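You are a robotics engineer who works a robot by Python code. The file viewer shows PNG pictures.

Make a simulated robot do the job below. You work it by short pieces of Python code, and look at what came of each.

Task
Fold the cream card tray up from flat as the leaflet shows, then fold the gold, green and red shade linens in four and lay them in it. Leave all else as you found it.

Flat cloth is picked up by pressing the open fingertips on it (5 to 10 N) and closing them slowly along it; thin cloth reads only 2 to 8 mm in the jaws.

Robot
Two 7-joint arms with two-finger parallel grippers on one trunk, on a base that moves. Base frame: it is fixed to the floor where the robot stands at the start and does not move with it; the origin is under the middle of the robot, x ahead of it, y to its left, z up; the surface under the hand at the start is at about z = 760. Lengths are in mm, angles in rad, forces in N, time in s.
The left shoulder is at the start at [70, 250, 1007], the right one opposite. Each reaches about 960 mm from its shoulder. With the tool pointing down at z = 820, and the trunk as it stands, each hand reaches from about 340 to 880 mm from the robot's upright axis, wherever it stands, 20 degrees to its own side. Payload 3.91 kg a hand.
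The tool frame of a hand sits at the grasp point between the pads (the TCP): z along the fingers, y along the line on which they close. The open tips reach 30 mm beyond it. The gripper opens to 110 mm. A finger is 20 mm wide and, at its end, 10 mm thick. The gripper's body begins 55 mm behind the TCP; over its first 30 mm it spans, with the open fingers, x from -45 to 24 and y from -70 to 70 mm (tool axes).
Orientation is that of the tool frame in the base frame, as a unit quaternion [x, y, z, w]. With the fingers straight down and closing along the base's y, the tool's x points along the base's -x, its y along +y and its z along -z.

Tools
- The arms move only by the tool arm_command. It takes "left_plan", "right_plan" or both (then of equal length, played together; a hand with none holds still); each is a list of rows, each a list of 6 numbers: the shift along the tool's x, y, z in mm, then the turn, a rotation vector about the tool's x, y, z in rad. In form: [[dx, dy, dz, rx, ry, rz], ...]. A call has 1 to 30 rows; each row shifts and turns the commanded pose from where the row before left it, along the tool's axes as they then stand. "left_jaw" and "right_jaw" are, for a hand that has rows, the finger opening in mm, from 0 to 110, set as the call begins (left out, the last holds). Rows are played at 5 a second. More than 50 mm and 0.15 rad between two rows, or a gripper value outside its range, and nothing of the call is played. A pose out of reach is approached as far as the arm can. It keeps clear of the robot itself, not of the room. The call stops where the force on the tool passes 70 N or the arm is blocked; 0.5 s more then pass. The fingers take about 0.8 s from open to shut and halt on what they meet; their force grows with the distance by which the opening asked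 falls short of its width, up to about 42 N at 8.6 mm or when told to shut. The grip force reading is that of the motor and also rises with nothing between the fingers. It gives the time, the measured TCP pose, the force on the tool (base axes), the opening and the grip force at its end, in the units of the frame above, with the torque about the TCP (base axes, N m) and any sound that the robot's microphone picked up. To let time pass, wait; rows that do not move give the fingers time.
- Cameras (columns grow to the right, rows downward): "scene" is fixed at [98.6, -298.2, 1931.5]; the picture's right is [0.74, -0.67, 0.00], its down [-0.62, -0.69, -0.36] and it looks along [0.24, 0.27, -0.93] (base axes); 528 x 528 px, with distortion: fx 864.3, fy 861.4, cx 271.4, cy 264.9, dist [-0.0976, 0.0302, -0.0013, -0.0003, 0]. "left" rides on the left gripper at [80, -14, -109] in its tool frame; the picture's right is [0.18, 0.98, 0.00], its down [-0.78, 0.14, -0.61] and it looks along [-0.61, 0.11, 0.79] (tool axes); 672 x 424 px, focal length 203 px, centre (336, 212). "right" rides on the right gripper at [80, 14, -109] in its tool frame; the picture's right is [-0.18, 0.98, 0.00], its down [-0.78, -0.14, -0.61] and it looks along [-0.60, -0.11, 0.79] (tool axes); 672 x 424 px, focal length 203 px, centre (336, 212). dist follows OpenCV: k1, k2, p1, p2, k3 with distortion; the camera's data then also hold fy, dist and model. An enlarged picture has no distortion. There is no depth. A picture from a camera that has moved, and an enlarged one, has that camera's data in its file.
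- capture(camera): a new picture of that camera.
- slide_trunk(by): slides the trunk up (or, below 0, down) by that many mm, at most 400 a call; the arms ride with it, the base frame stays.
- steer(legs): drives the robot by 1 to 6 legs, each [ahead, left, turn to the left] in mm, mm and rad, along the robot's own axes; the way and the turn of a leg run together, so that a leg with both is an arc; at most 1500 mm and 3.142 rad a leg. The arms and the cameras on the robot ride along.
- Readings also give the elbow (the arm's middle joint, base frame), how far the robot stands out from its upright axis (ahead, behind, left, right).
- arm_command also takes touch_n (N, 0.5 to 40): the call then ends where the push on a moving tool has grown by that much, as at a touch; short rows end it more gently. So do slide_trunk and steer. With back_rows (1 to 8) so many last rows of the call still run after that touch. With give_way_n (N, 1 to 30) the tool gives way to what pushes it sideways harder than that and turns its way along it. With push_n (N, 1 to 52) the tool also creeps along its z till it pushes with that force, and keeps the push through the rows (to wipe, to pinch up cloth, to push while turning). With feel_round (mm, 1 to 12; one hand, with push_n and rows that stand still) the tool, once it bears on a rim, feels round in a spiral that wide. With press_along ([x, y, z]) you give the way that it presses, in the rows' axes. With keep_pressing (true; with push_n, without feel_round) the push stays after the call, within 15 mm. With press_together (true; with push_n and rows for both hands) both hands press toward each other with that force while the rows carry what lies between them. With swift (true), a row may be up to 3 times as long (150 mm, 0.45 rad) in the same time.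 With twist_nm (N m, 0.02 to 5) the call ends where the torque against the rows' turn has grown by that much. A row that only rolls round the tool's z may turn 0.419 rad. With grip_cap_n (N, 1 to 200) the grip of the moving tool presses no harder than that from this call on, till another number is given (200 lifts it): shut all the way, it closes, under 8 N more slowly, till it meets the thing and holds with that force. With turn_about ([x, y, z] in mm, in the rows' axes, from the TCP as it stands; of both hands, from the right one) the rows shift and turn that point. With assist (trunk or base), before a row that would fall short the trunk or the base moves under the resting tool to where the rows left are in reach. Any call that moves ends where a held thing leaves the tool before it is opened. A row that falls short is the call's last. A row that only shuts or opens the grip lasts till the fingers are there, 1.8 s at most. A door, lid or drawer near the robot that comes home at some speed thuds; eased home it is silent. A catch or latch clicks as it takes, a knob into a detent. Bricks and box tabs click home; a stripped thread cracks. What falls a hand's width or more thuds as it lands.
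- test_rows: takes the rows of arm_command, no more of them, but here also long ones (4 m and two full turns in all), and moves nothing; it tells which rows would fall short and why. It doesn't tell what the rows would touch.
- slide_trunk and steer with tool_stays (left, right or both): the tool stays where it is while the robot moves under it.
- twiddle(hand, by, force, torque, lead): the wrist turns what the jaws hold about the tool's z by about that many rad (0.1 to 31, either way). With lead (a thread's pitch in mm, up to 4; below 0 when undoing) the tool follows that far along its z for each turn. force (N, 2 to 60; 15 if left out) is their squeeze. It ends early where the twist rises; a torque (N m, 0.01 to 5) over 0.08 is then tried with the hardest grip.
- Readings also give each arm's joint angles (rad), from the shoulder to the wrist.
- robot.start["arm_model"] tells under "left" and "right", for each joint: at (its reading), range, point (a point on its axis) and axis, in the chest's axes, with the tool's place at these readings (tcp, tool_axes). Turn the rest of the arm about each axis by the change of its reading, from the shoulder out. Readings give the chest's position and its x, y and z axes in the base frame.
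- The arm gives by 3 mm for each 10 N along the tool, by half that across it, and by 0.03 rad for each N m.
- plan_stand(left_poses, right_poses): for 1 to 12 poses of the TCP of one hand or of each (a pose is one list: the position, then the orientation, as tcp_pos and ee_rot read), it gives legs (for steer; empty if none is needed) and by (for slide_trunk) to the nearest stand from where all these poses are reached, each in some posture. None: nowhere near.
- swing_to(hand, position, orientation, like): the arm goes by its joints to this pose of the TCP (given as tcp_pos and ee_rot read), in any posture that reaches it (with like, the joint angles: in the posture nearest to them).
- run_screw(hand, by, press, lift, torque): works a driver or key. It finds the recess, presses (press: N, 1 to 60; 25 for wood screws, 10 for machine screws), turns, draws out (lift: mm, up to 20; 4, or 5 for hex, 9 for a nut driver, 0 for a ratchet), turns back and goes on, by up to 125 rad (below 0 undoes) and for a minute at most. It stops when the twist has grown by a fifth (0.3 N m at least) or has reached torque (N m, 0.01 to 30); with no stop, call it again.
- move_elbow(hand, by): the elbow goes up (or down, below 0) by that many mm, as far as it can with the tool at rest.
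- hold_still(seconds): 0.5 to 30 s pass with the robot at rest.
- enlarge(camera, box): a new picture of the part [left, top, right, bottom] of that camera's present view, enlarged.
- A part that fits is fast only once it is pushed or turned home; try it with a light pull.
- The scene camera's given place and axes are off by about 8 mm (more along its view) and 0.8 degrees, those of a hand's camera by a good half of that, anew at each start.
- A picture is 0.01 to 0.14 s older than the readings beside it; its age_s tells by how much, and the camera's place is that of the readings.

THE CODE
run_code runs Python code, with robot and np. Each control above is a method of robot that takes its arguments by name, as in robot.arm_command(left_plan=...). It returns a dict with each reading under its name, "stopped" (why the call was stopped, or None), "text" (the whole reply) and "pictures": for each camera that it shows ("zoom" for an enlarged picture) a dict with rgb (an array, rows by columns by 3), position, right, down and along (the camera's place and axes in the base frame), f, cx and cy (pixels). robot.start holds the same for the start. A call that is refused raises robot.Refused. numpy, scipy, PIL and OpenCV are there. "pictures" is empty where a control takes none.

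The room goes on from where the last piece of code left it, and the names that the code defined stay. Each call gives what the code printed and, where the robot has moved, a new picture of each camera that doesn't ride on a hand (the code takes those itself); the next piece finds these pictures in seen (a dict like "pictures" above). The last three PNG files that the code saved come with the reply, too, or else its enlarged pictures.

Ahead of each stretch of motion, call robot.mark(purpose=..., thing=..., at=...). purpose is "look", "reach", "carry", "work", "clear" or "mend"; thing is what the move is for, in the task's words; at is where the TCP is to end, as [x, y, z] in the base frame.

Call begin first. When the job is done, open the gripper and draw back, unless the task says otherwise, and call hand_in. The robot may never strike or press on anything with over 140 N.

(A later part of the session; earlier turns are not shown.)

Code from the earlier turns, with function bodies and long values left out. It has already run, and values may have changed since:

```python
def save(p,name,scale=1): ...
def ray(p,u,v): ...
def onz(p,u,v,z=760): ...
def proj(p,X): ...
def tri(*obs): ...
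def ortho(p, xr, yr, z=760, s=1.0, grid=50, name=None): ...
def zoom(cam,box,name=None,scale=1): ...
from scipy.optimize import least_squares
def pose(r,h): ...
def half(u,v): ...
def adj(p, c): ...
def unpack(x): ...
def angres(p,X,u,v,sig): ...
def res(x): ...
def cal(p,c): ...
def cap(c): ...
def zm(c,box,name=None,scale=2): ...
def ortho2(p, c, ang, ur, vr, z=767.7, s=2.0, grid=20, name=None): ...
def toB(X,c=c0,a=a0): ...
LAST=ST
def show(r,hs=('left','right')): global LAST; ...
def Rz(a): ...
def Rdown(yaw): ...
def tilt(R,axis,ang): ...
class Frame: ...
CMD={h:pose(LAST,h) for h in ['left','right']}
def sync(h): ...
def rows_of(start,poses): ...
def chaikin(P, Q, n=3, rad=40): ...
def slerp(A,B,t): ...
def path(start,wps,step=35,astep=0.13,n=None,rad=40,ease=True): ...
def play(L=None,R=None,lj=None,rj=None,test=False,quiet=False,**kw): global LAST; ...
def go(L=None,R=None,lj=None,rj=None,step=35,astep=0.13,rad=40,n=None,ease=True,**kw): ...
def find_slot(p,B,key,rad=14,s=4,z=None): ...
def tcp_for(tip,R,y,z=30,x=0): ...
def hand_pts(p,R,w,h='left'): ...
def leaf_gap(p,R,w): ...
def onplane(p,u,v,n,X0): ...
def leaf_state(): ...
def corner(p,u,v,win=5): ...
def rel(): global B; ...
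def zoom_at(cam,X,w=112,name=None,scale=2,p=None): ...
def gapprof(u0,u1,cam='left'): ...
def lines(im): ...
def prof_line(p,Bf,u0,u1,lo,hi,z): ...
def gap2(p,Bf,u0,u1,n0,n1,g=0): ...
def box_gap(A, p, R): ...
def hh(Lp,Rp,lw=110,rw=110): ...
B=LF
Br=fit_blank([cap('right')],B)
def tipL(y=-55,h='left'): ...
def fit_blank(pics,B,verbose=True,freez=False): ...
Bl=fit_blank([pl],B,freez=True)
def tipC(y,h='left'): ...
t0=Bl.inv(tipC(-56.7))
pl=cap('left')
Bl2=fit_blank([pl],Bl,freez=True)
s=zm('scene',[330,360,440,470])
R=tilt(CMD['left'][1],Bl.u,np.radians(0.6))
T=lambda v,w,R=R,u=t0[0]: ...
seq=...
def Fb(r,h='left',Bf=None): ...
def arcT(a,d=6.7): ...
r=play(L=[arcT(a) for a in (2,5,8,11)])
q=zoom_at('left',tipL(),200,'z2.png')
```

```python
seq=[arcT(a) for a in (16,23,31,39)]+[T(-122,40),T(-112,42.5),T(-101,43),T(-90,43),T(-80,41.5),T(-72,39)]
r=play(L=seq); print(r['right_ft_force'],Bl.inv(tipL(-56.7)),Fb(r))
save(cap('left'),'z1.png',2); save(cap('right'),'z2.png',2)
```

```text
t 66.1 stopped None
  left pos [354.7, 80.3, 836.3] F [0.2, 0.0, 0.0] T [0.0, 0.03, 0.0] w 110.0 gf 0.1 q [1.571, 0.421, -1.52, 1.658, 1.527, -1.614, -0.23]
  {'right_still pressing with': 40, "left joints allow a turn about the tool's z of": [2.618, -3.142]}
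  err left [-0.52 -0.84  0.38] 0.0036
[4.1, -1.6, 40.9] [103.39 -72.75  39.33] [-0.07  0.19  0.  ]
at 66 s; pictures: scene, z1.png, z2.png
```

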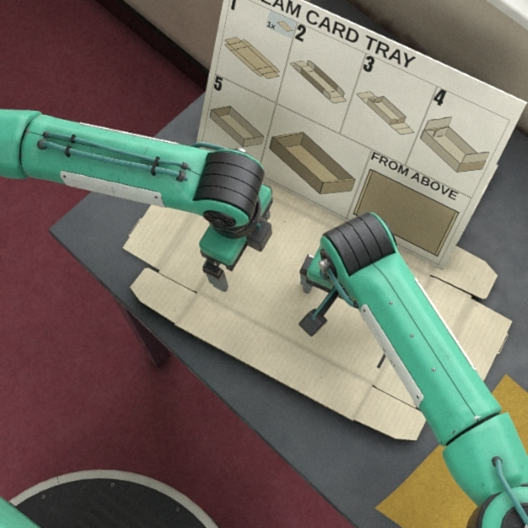

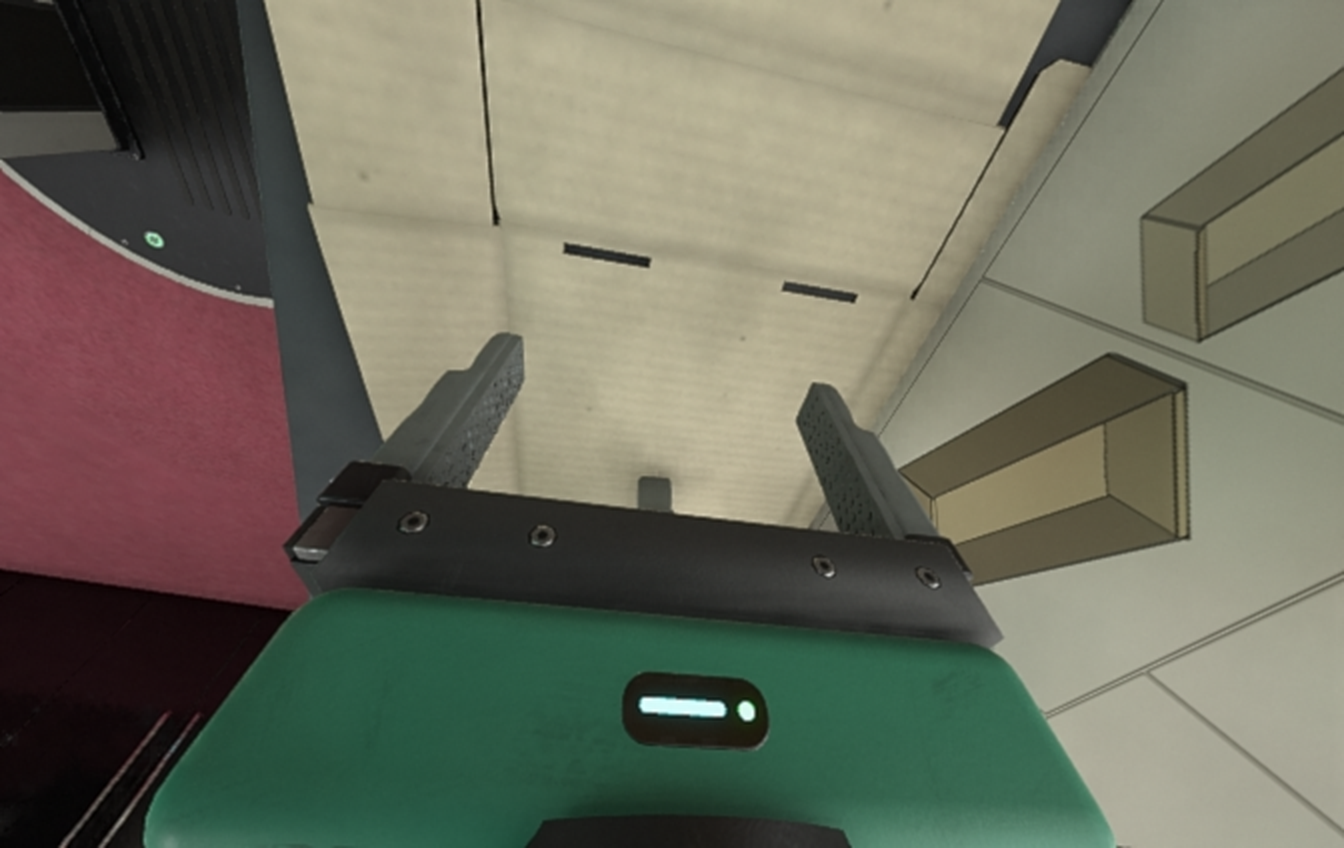

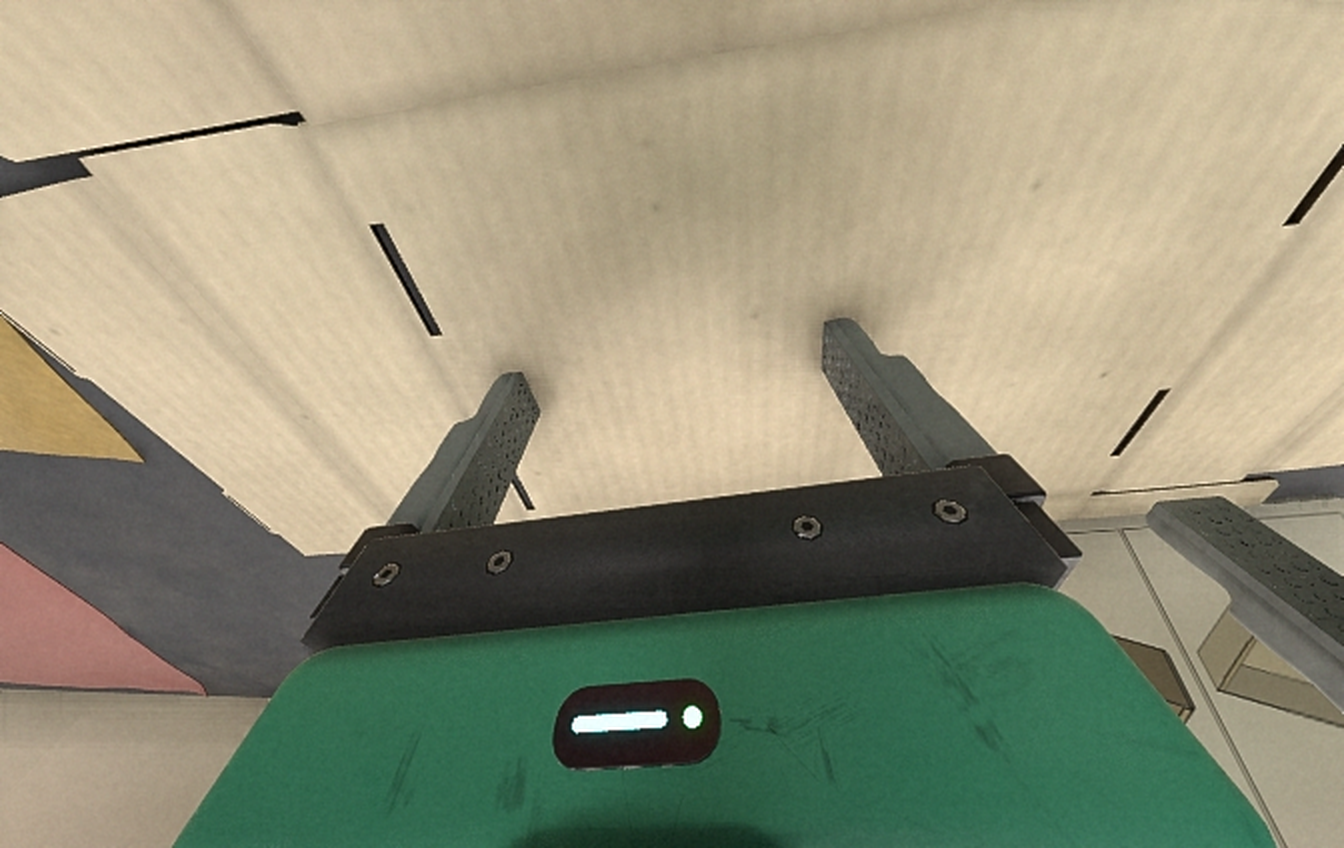

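```python
pl=cap('left'); Bl=fit_blank([pl],Bl,freez=True); 
q=zoom_at('left',Bl.P(140,-130,5),160,'z1.png')
s=zm('scene',[150,280,260,390],'z2.png'); 
def wall_angle(p,uv,Bf,side=-1,u=140.2,r=62.7):
    # angle of a long wall from the picture of its top corner (inner face)
    f=lambda a: proj(p,Bf.P(u,side*(91+r*np.cos(a[0])),r*np.sin(a[0])))-np.array(uv)
    s=min((least_squares(f,[a]) for a in (0.2,1.0,1.8)),key=lambda s:s.cost); return round(np.degrees(s.x[0]),1),np.abs(s.fun).max().round(1)
print(wall_angle(pl,half(308,206),Bl))
for a in (0,5,10,15,20):
    a=np.radians(a); print(proj(q,Bl.P(140.2,-91-62.7*np.cos(a),62.7*np.sin(a)))*2+.5, proj(q,Bl.P(140.2,-94.6,0))*2+.5)
```

```text
blank [407.5  -10.94] 19.68 z 761.4 n 2 res 0.1
(np.float64(18.5), np.float64(0.5))
[425.11 369.63] [1100.37  489.36]
[390.48 380.55] [1100.37  489.36]
[360.24 393.07] [1100.37  489.36]
[335.1  407.22] [1100.37  489.36]
[315.77 422.96] [1100.37  489.36]
at 66 s; pictures: z1.png, z2.png
```

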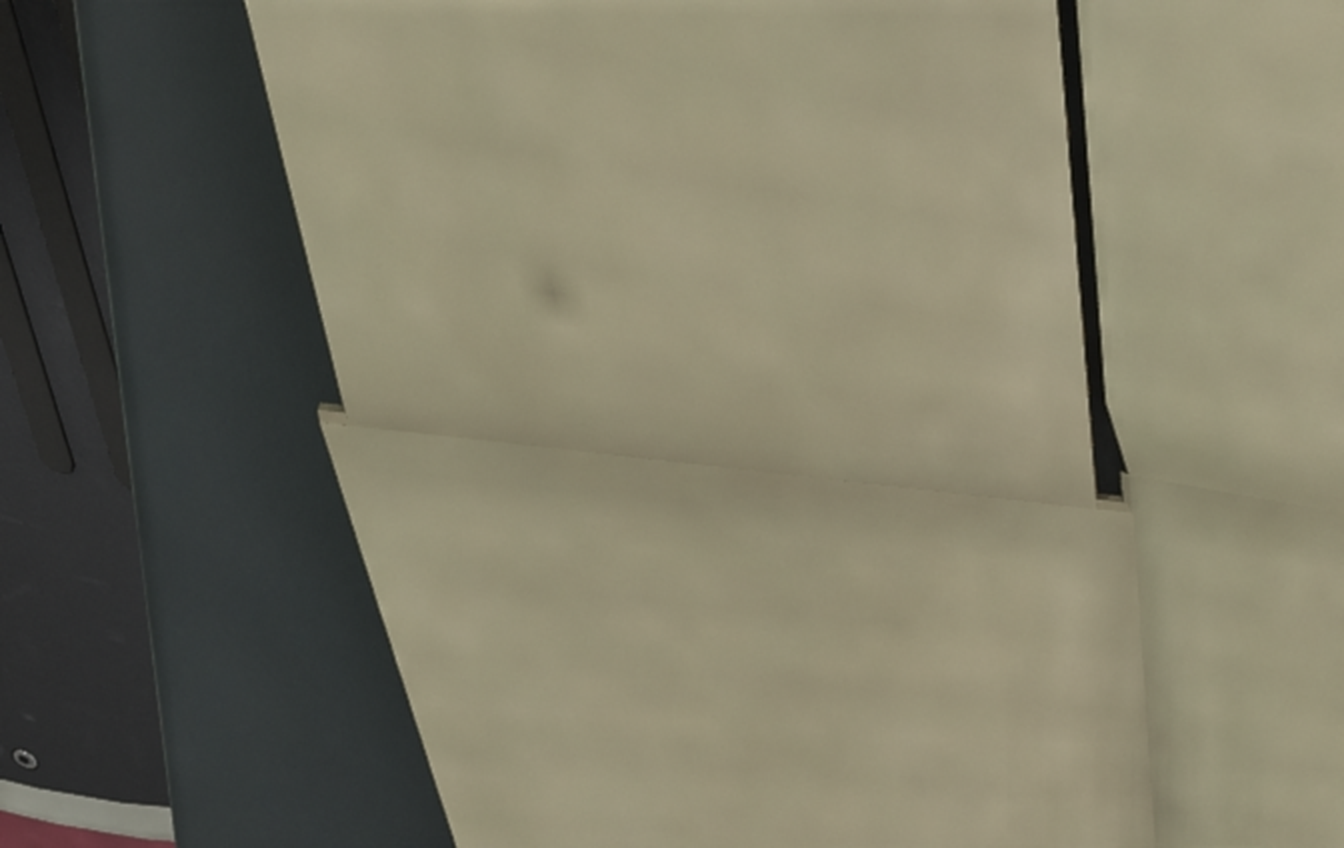

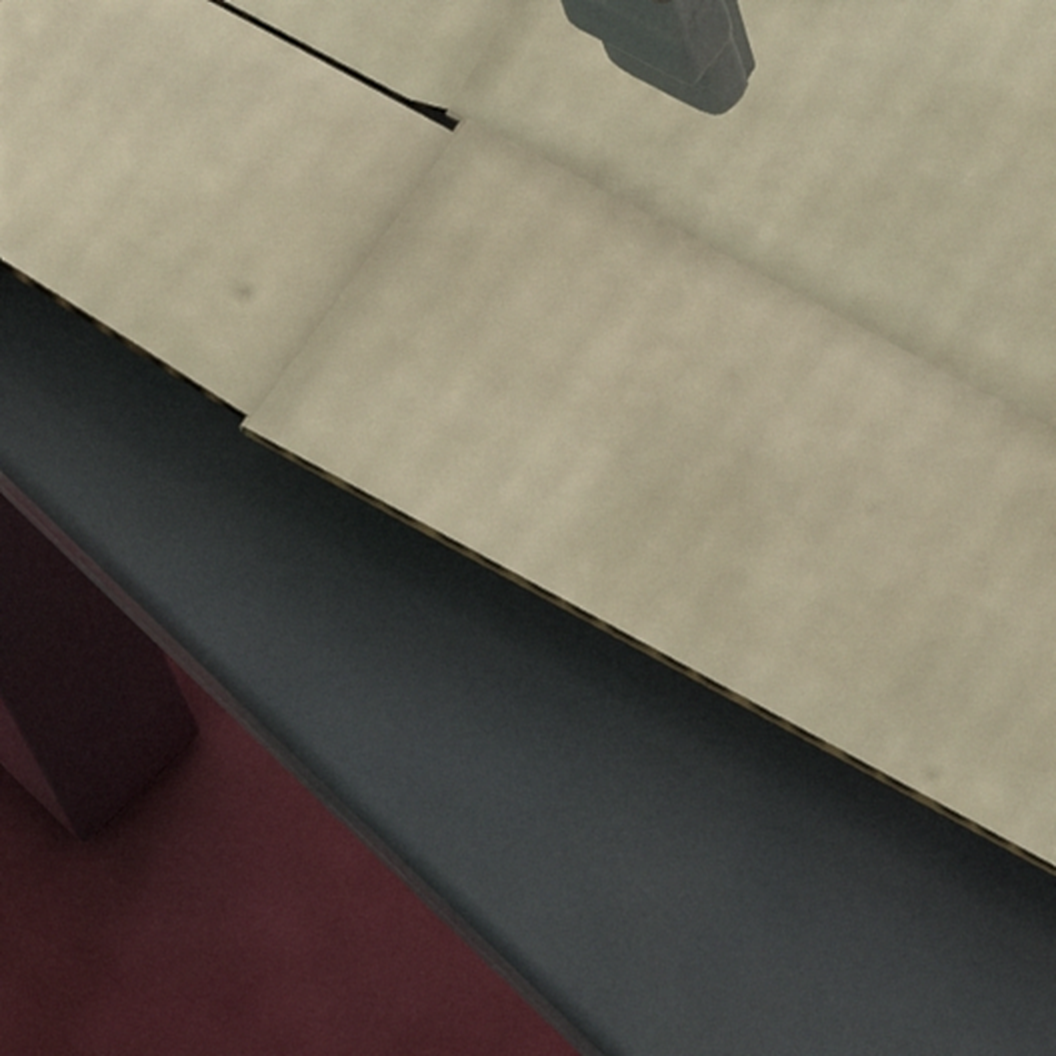

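```python
Bl=Frame(Bl.c,Bl.a,764.0)
T=lambda v,w,R=R,u=104:(tcp_for(Bl.P(u,v,w),R,-56.7),R)
def arcS(a,s=13,d=5):
    a=np.radians(a); return (-91-62.7*np.cos(a)-1.25*np.sin(a)+d,62.7*np.sin(a)-2.5*np.cos(a)-s)
robot.mark(purpose='mend',thing='cream card tray (near wall)',at=list(T(-67,39)[0]))
seq=path(CMD['left'],[T(-163,33),T(-160,2),T(-152,1.5)],step=24,rad=12)
seq+=[T(*arcS(a)) for a in (17,24,32,40)]+[T(-126,30),T(-117,36),T(-106,41),T(-95,43),T(-84,43),T(-74,41),T(-66,38)]
r=play(L=seq); print(r['right_ft_force'],Bl.inv(tipL(-56.7)),Fb(r))
save(cap('left'),'z1.png',2); save(cap('right'),'z2.png',2)
```

```text
t 70.1 stopped None
  left pos [360.1, 82.0, 835.0] F [-5.3, -0.6, 2.2] T [-0.08, 0.24, -0.06] w 110.0 gf 0.2 q [1.56, 0.414, -1.506, 1.628, 1.529, -1.627, -0.255]
  {'right_still pressing with': 40, "left joints allow a turn about the tool's z of": [2.618, -3.316]}
  err left [-2.15 -1.7   0.45] 0.0118
[4.7, -2.0, 40.2] [103.45 -68.95  39.04] [ 1.22 -5.19  2.2 ]
at 70 s; pictures: scene, z1.png, z2.png
```

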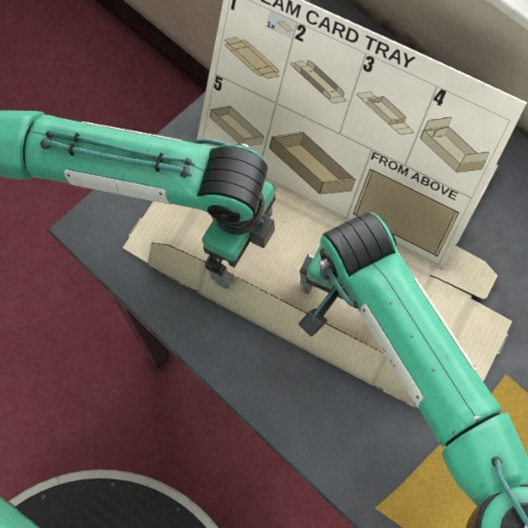

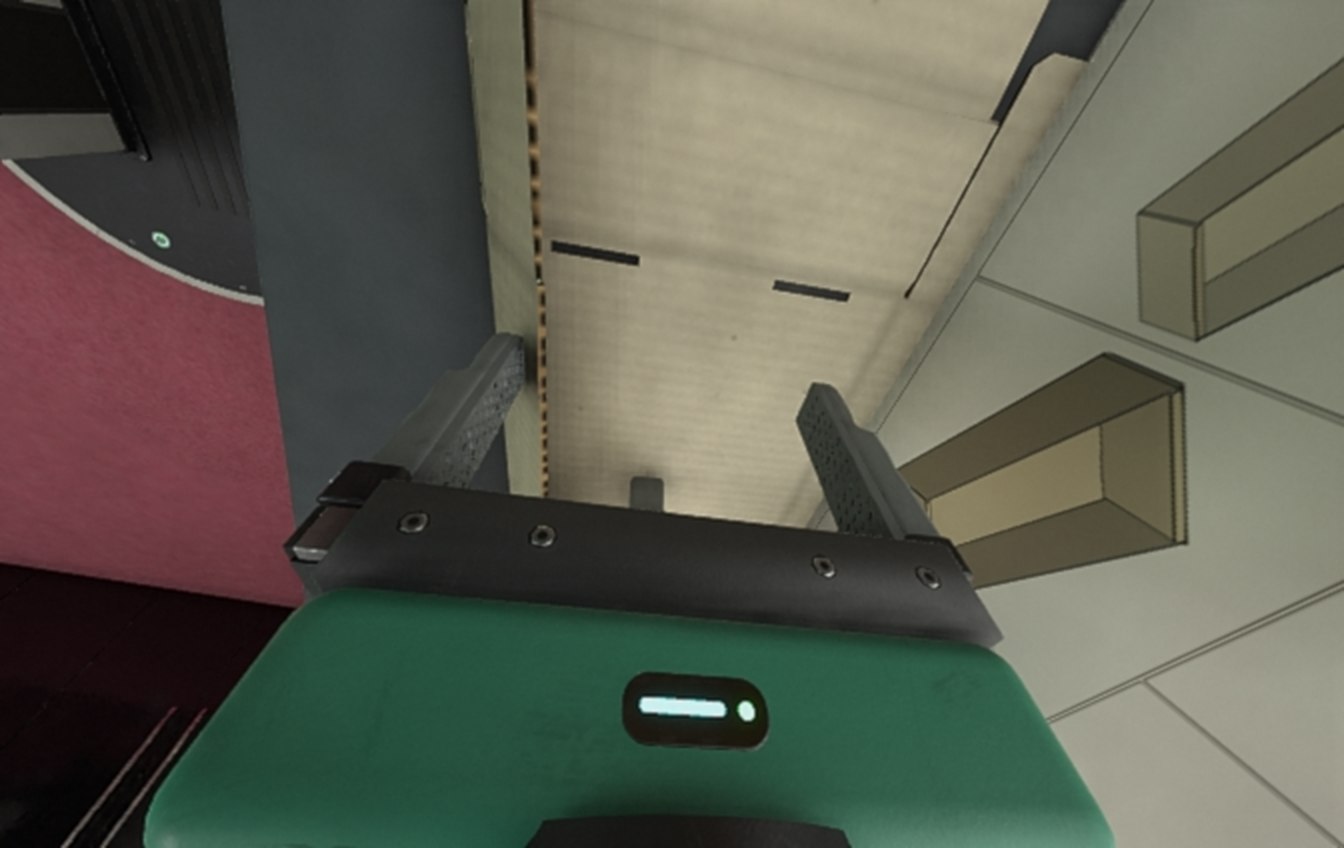

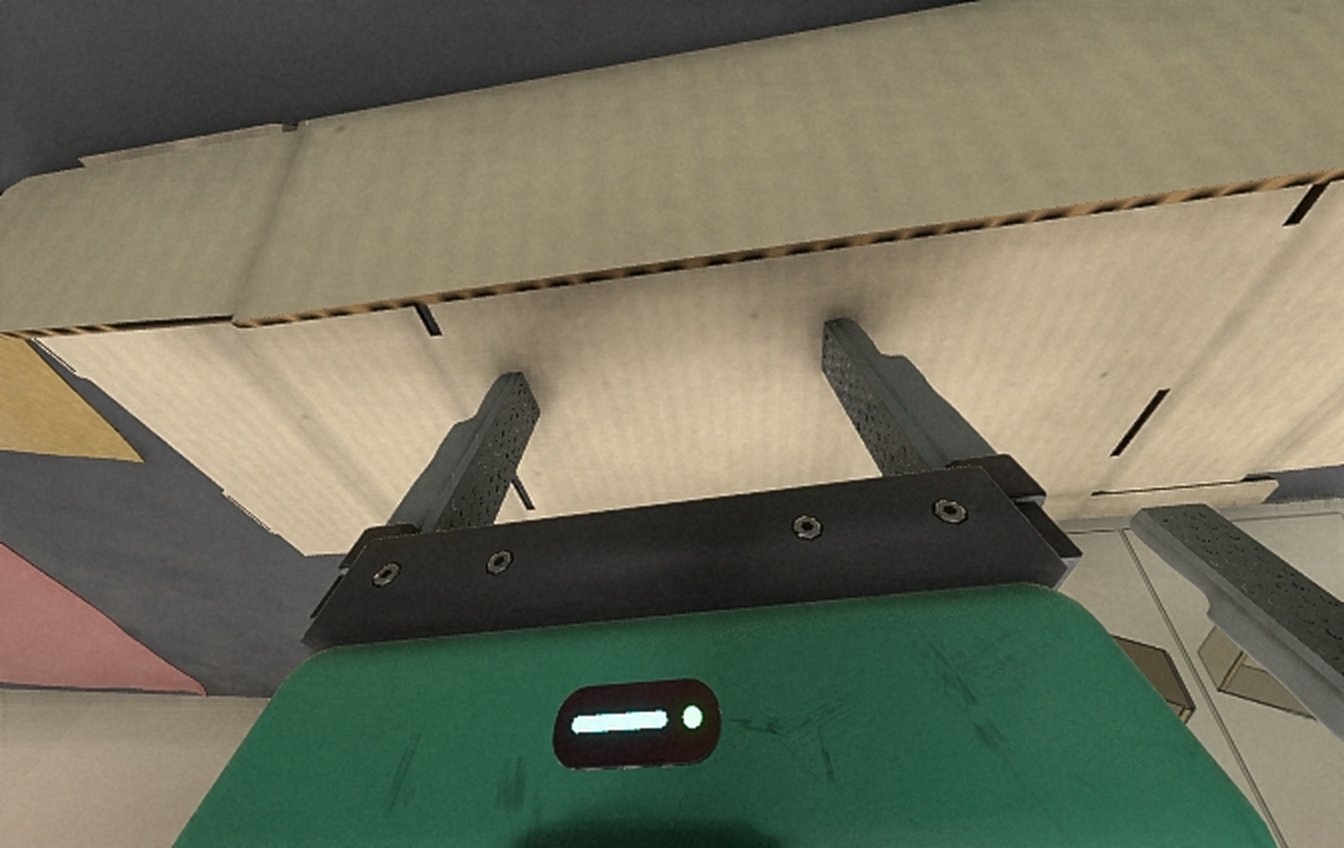

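```python
Br=fit_blank([cap('right')],Br,freez=True) or Br
Br=Frame([409.3,-8.3],Bl.a,766.5); print(Br.inv(pose(LAST,'right')[0]))
RLv=Rdown(Bl.a-np.pi/2); Rr=Rdown(Bl.a+0.008)
sync('right')
pL=Bl.P(22,-92,38)
pR=Br.P(20,95,39)
sL=path(CMD['left'],[(Bl.P(104,-91,62),RLv),(Bl.P(104,-92,58),RLv)],step=25,n=6,rad=0)
sL+=path(sL[-1],[(pL,RLv)],step=25)
sR=path(CMD['right'],[(Br.P(-52,8,44),Rr),(Br.P(-40,92,44),Rr),(pR,Rr)],step=30,rad=25,n=len(sL))
print([hh(a,b,56,110) for a,b in zip(sL,sR)])
t=play(L=sL,R=sR,test=True)
```

```text
too few slots [(136.3, 48.55)]
[-55.81  -5.2   29.7 ]
[29, 27, 25, 29, 49, 54, 38, 8, 0, 0, 0]
every row is in reach
at 70 s; pictures: scene
```

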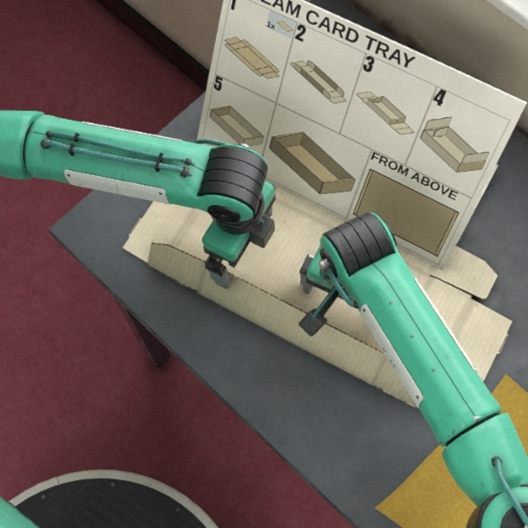

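```python
def hand_pts(p,R,w,h='left'):
    pts=[]
    for s in(-1,1):
        for x in(-10,10):
            pts+=[(x,s*w/2,30),(x,s*(w/2+9),29),(x,s*(w/2+17),5),(x,s*(w/2+22),-45)]
        for x in(-45,-10,25): pts+=[(x,s*71,-55),(x,s*71,-95),(x,s*71,-130)]
        for x in(-15,25): pts+=[(x,s*(w/2+26),-50)]
    cy=-14 if h=='left' else 14
    for x in(66,102):
        for y in(-16,16):
            for z in(-100,-140): pts.append((x,cy+y,z))
    return p+np.array(pts)@R.T
def box_gap(A,p,R,w,h):
    Q=(A-p)@R; cy=-14 if h=='left' else 14
    def d(lo,hi): return np.linalg.norm(np.maximum(np.maximum(np.array(lo)-Q,Q-np.array(hi)),0),axis=1).min()
    return min(d([-45,-71,-135],[25,71,-50]),d([-15,-w/2-26,-62],[25,w/2+26,-45]),d([66,cy-16,-140],[102,cy+16,-100]),d([-50,-50,-250],[50,50,-135]),d([-10,-w/2-20,-50],[10,w/2+20,30]))
def hh(Lp,Rp,lw=110,rw=110): return round(min(box_gap(hand_pts(*Lp,lw,'left'),*Rp,rw,'right'),box_gap(hand_pts(*Rp,rw,'right'),*Lp,lw,'left')))
pL=Bl.P(16,-92,38); pR=Br.P(40,98,39)
sL=path(CMD['left'],[(Bl.P(104,-91,62),RLv),(Bl.P(106,-92,58),RLv)],step=25,n=8,rad=0)
sL+=path(sL[-1],[(pL,RLv)],step=25)
sR=path(CMD['right'],[(Br.P(-54,8,44),Rr),(Br.P(-45,98,44),Rr),(pR,Rr)],step=30,rad=25,n=len(sL)-3); sR+=[sR[-1]]*3
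print([hh(a,b,56,110) for a,b in zip(sL,sR)])
t=play(L=sL,R=sR,test=True)
if 'every row' in t['text']:
    robot.mark(purpose='mend',thing='cream card tray (wedged in the leaflet)',at=list(pL))
    r=play(L=sL,R=sR,lj=56)
    save(cap('left'),'z1.png',2); save(cap('right'),'z2.png',2)
```

```text
[40, 34, 31, 37, 61, 59, 42, 28, 19, 19, 19, 20, 20]
every row is in reach
t 73.2 stopped None
  left pos [314.3, -28.5, 802.2] F [-0.3, 0.1, -0.1] T [-0.01, -0.03, -0.01] w 55.7 gf 0.1 q [1.517, 0.236, -1.541, 1.695, 1.511, -1.595, -0.016]
  right pos [486.4, 59.1, 797.5] F [4.5, -8.1, 28.2] T [-0.03, -0.15, -0.12] w 110.0 gf 0.1 q [1.566, 0.108, -1.616, 1.009, -1.553, 1.532, -2.36]
  {"left joints allow a turn about the tool's z of": [2.967, -2.967], "right joints allow a turn about the tool's z of": [5.411, -0.524]}
  err left [-1.18 -1.64  0.2 ] 0.0083
  err right [-1.7  -3.27 -8.  ] 0.0113
at 73 s; pictures: scene, z1.png, z2.png
```

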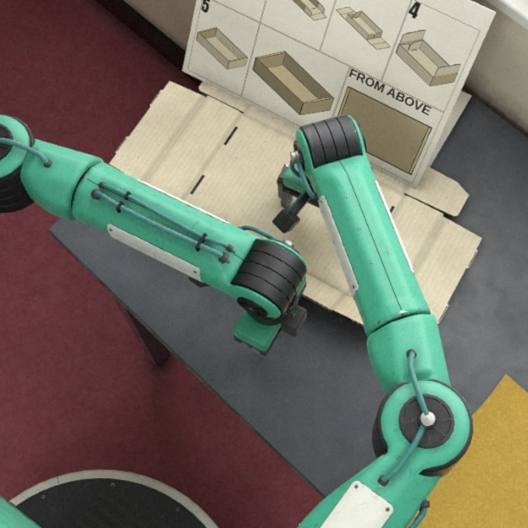

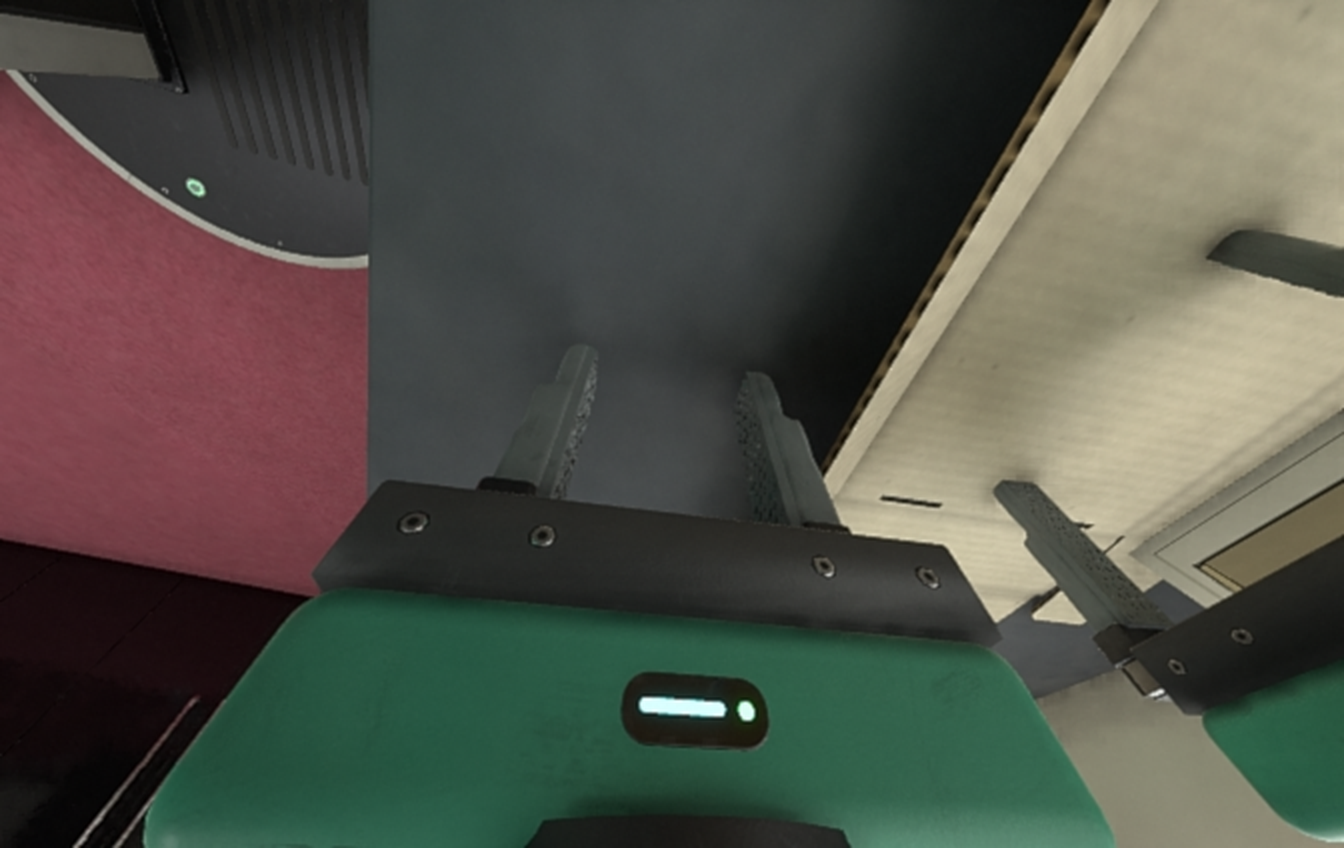

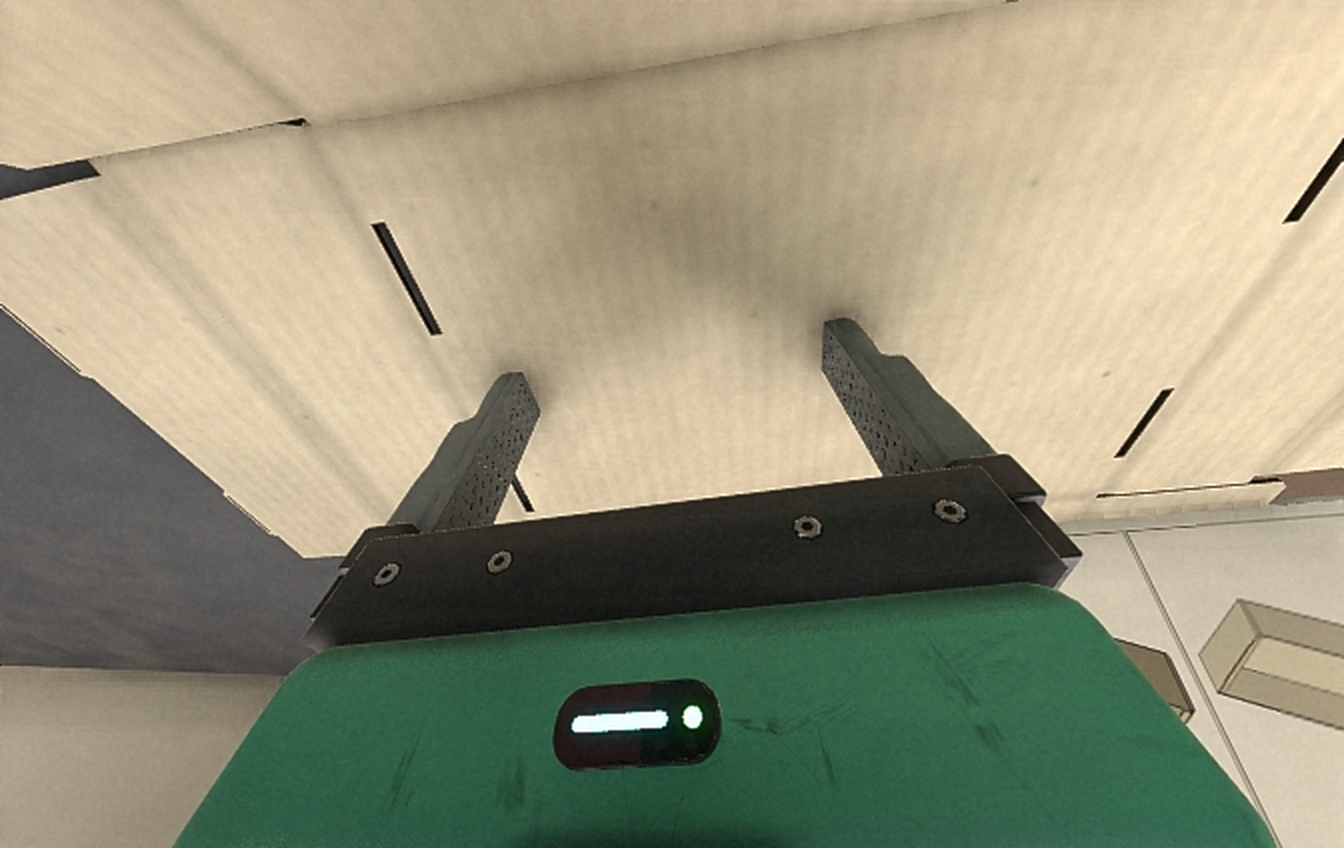

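```python
Bg=Frame(B.P(93,102),B.a)
Bn=fit_blank([cap('scene'),zm('scene',[150,90,280,220])],Bg)
s=zm('scene',[400,240,500,340],'z1.png')
print(Bn.inv(pose(LAST,'right')[0]))
for a in (30,45,60,75):
    a=np.radians(a); print(proj(s,Bn.P(-226.6,-91-45*np.cos(a),45*np.sin(a)))*2, proj(s,Bn.P(-202,-91-56.5*np.cos(a),56.5*np.sin(a)))*2)
pl=cap('left')
for a in (30,45,60,75):
    a=np.radians(a); print(proj(pl,np.array([Bn.P(u,-91-62.7*np.cos(a),62.7*np.sin(a)-2) for u in (-50,0,50)])-[3,0,0]).ravel()*2)
```

```text
blank [473.98 108.95] 18.34 z 766.5 n 4 res 0.44
[-51.23  -3.9   31.  ]
[-127.95 1060.32] [-324.15 1021.18]
[-94.7  995.32] [-283.58  938.93]
[-55.44 920.61] [-234.81  844.38]
[-13.09 841.73] [-181.5   744.71]
[ 829.16  363.21  914.99  188.84 1073.14 -132.43]
[ 873.68  390.1   982.49  207.27 1196.38 -152.13]
[ 929.64  416.52 1066.02  229.46 1349.01 -158.69]
[ 990.42  438.37 1153.98  252.21 1503.71 -145.86]
at 73 s; pictures: z1.png
```

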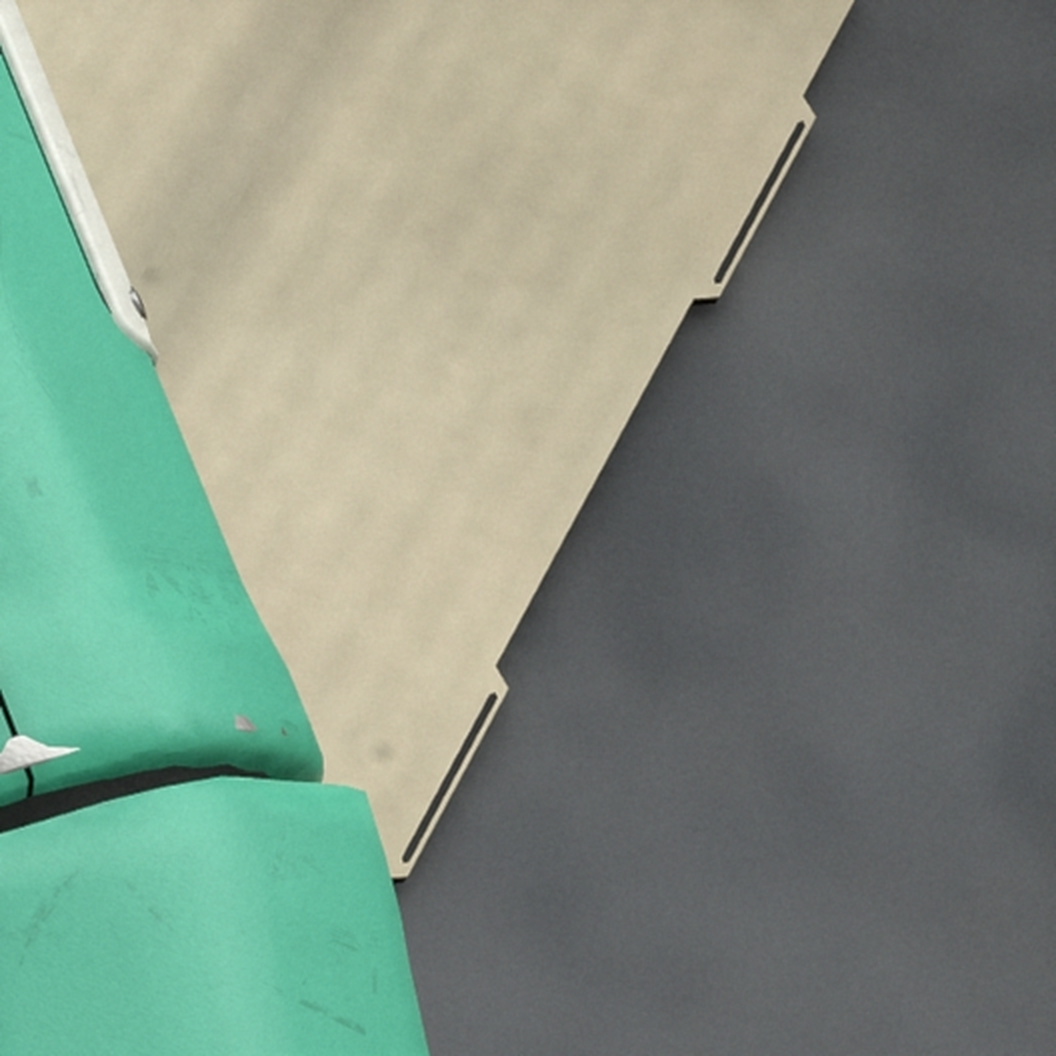

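```python
B=Frame([412,6],np.radians(18.2))
p,Rr=CMD['right']
pR=p+[-63.5,-105,2.5]
Bl=Frame(B.c+[-3.5,0,0],B.a,764.0)
RLv=Rdown(Bl.a-np.pi/2)
sL=path(CMD['left'],[(Bl.P(15,-112,60),RLv),(Bl.P(48,-112,100),RLv)],step=25,rad=20,n=6)
sR=path(CMD['right'],[(pR,Rr)],step=14)
sL+=[sL[-1]]*(len(sR)-len(sL))
print([hh(a,b,110,110) for a,b in zip(sL,sR)])
robot.mark(purpose='mend',thing='leaflet',at=list(pR+[0,0,-10]))
r=play(L=sL,R=sR)
Bn=fit_blank([cap('scene'),zm('scene',[170,150,300,280])],B) or B
pl=cap('left'); save(pl,'z1.png',2); Bl=fit_blank([pl],B,freez=True) or Bl
```

```text
[17, 12, 5, 0, 0, 0, 5, 5, 2, 6]
t 75.9 stopped None
  left pos [286.2, 16.5, 863.6] F [-0.1, -0.1, 0.2] T [0.02, -0.02, 0.0] w 55.7 gf 0.1 q [1.588, 0.363, -1.473, 1.827, 1.609, -1.667, -0.026]
  right pos [423.4, -40.5, 797.3] F [3.6, 5.9, 19.3] T [-0.1, -0.28, 0.12] w 109.8 gf 0.1 q [1.571, 0.431, -1.623, 1.529, -1.574, 1.518, -2.173]
  {"left joints allow a turn about the tool's z of": [2.967, -2.967], "right joints allow a turn about the tool's z of": [5.061, -0.698]}
  err left [-0.91 -0.12 -0.4 ] 0.0026
  err right [ -1.2    2.13 -10.7 ] 0.0227
too few slots []
blank [407.36  10.64] 19.06 z 764.5 n 2 res 0.04
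at 76 s; pictures: scene, z1.png
```

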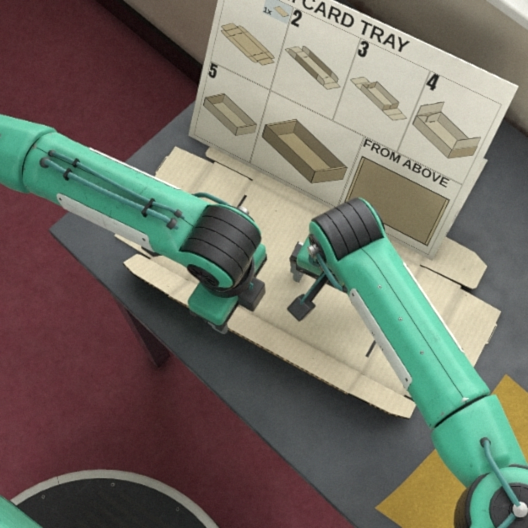

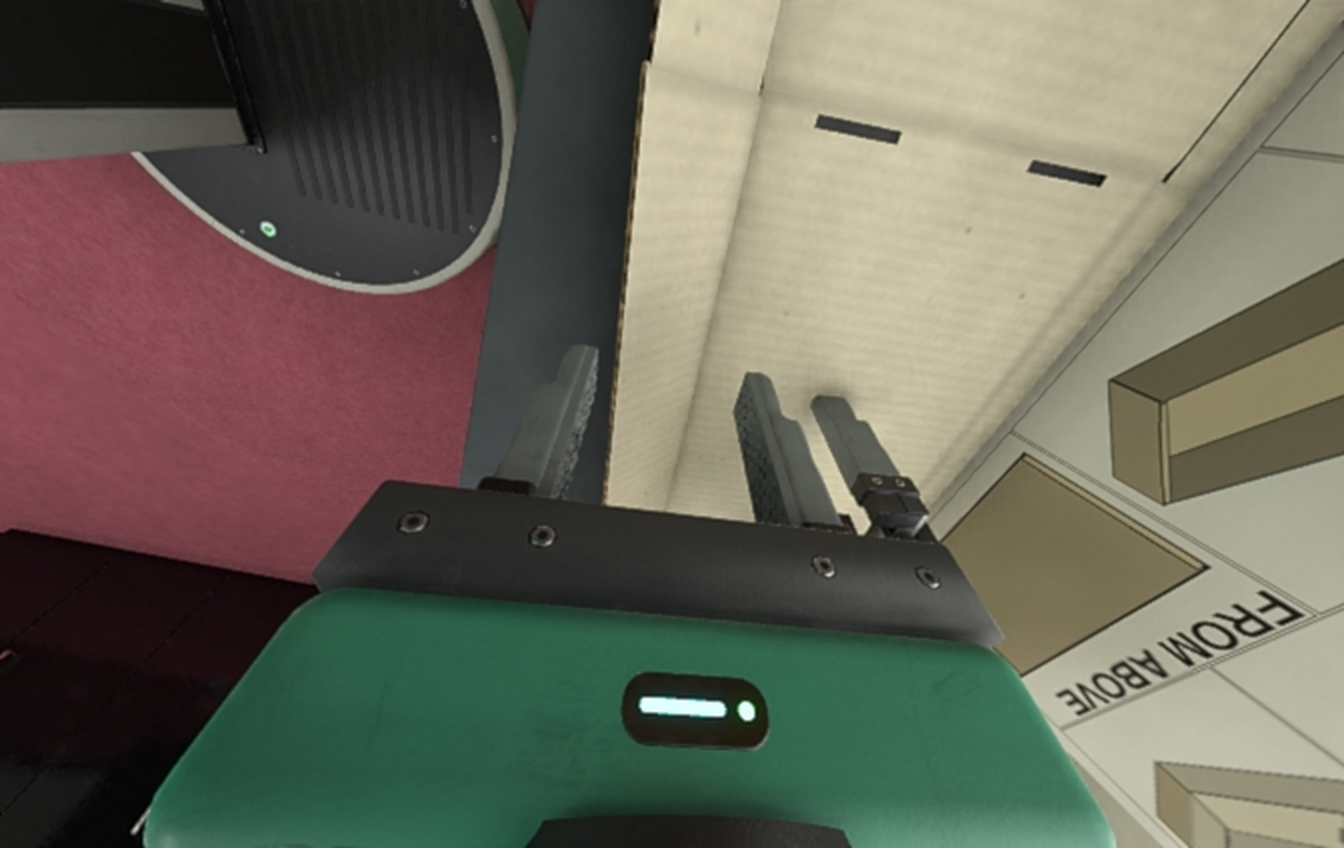

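```python
p,Rr=CMD['right']; CMD['right']=(np.array([p[0],p[1],790.5]),Rr)
Bl=Frame(Bl.c,Bl.a,764.0); RLv=Rdown(Bl.a-np.pi/2)
T=lambda v,w,u=102:(tcp_for(Bl.P(u,v,w),RLv,-29.5),RLv)
seq=path(CMD['left'],[T(-146,52,85),T(-140,28)],step=20,rad=12)
seq+=[T(-129,31),T(-117,36),T(-105,41),T(-93,43),T(-81,42),T(-70,39),T(-61,34),T(-57,31),T(-62,35),T(-78,41),T(-98,40),T(-114,34),T(-121,30)]
Rn_=pose(LAST,'right'); c=[hh(s,Rn_,56,110) for s in seq]; print(c)
if min(c)>8:
    robot.mark(purpose='mend',thing='cream card tray (near wall)',at=list(seq[-1][0]))
    r=play(L=seq); print(r['right_ft_force'],Fb(r))
    pl=cap('left'); save(pl,'z1.png',2); save(cap('right'),'z2.png',2)
```

```text
[13, 17, 29, 37, 37, 37, 40, 39, 39, 38, 38, 37, 37, 38, 38, 39, 38, 36]
t 80.1 stopped None
  left pos [286.8, 76.5, 823.6] F [0.2, 0.0, 0.3] T [0.0, 0.05, 0.0] w 55.7 gf 0.0 q [1.532, 0.499, -1.501, 1.869, 1.553, -1.635, -0.117]
  {"left joints allow a turn about the tool's z of": [2.793, -3.142]}
  err left [-0.77 -0.67 -0.4 ] 0.0074
[3.5, 4.0, 19.6] [-0.07  0.19  0.3 ]
at 80 s; pictures: scene, z1.png, z2.png
```

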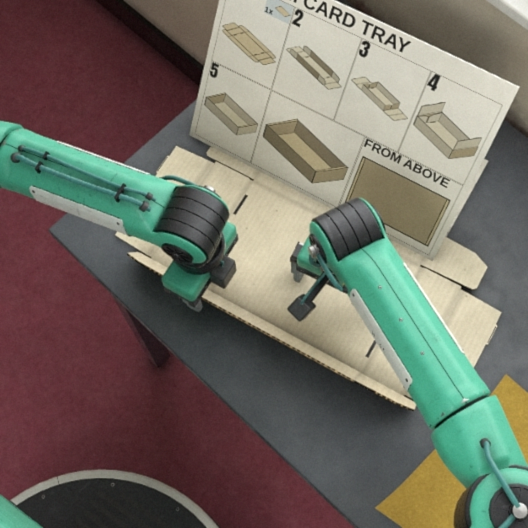

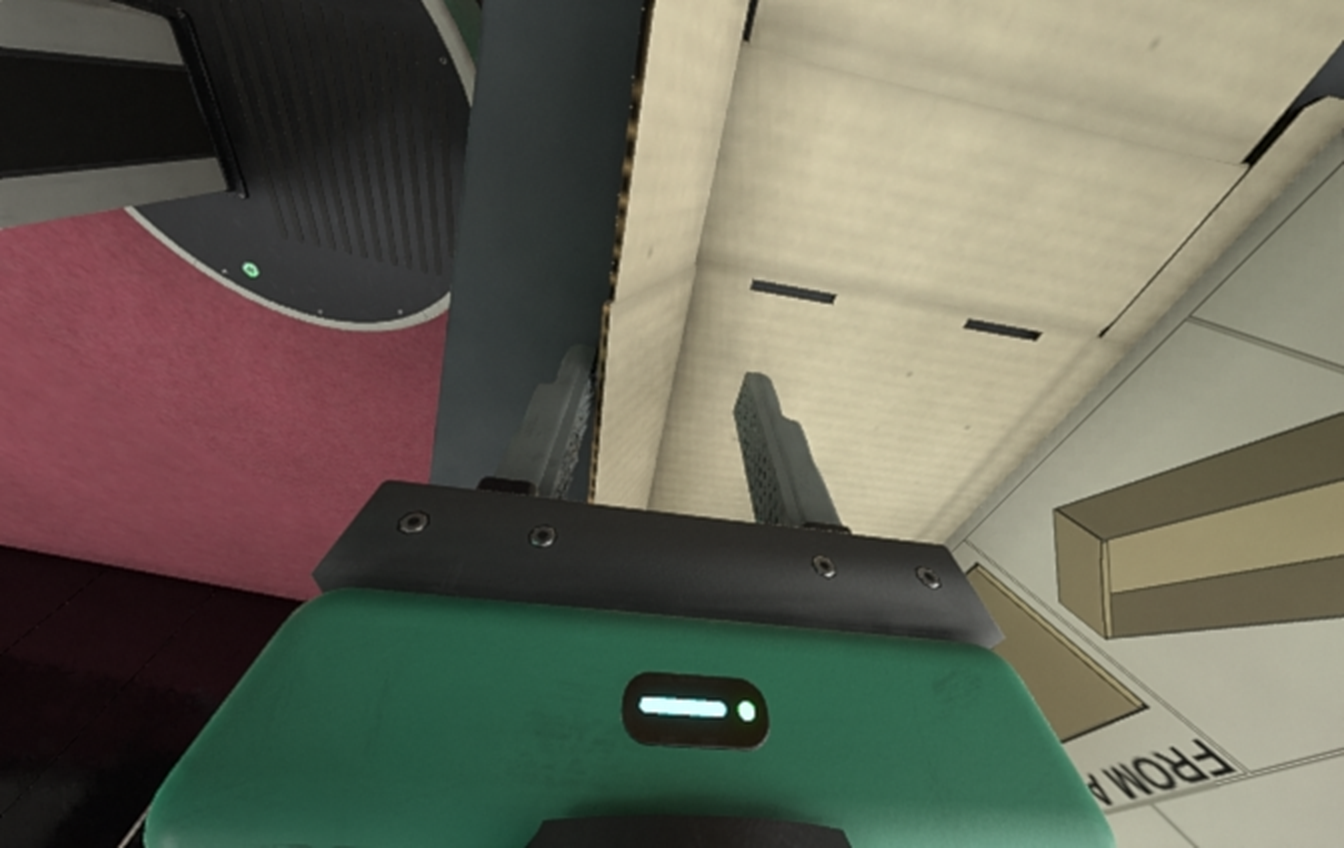

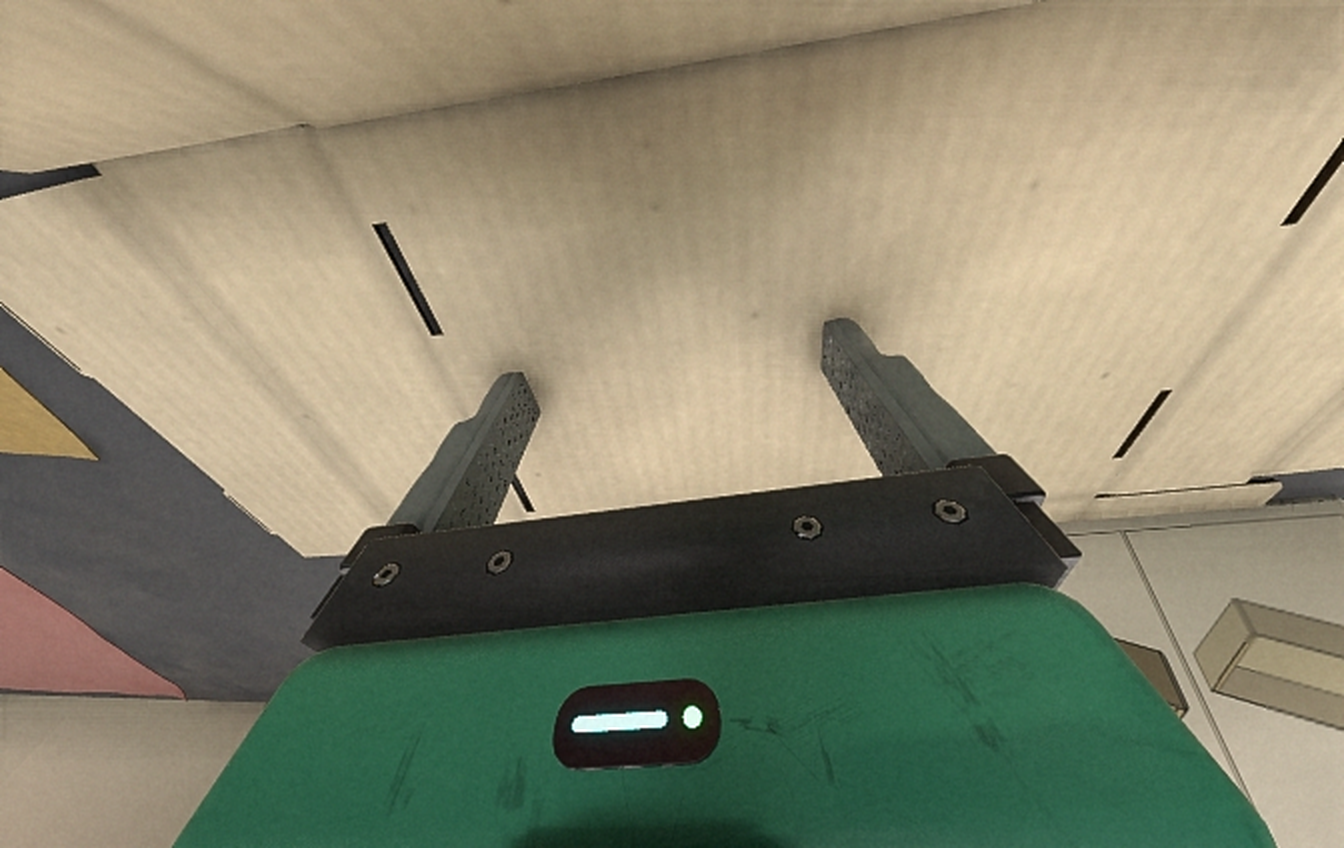

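```python
Bl2=fit_blank([pl],Bl,freez=True)
q=zoom_at('left',Bl2.P(140,-110,45),160,'z1.png')
print(wall_angle(pl,half(610,303),Bl2), Bl2.inv(tipL(-29.5)))
```

```text
blank [408.34  10.97] 18.81 z 761.9 n 2 res 0.09
(np.float64(64.3), np.float64(0.7)) [ 101.37 -123.52   31.83]
at 80 s; pictures: z1.png
```

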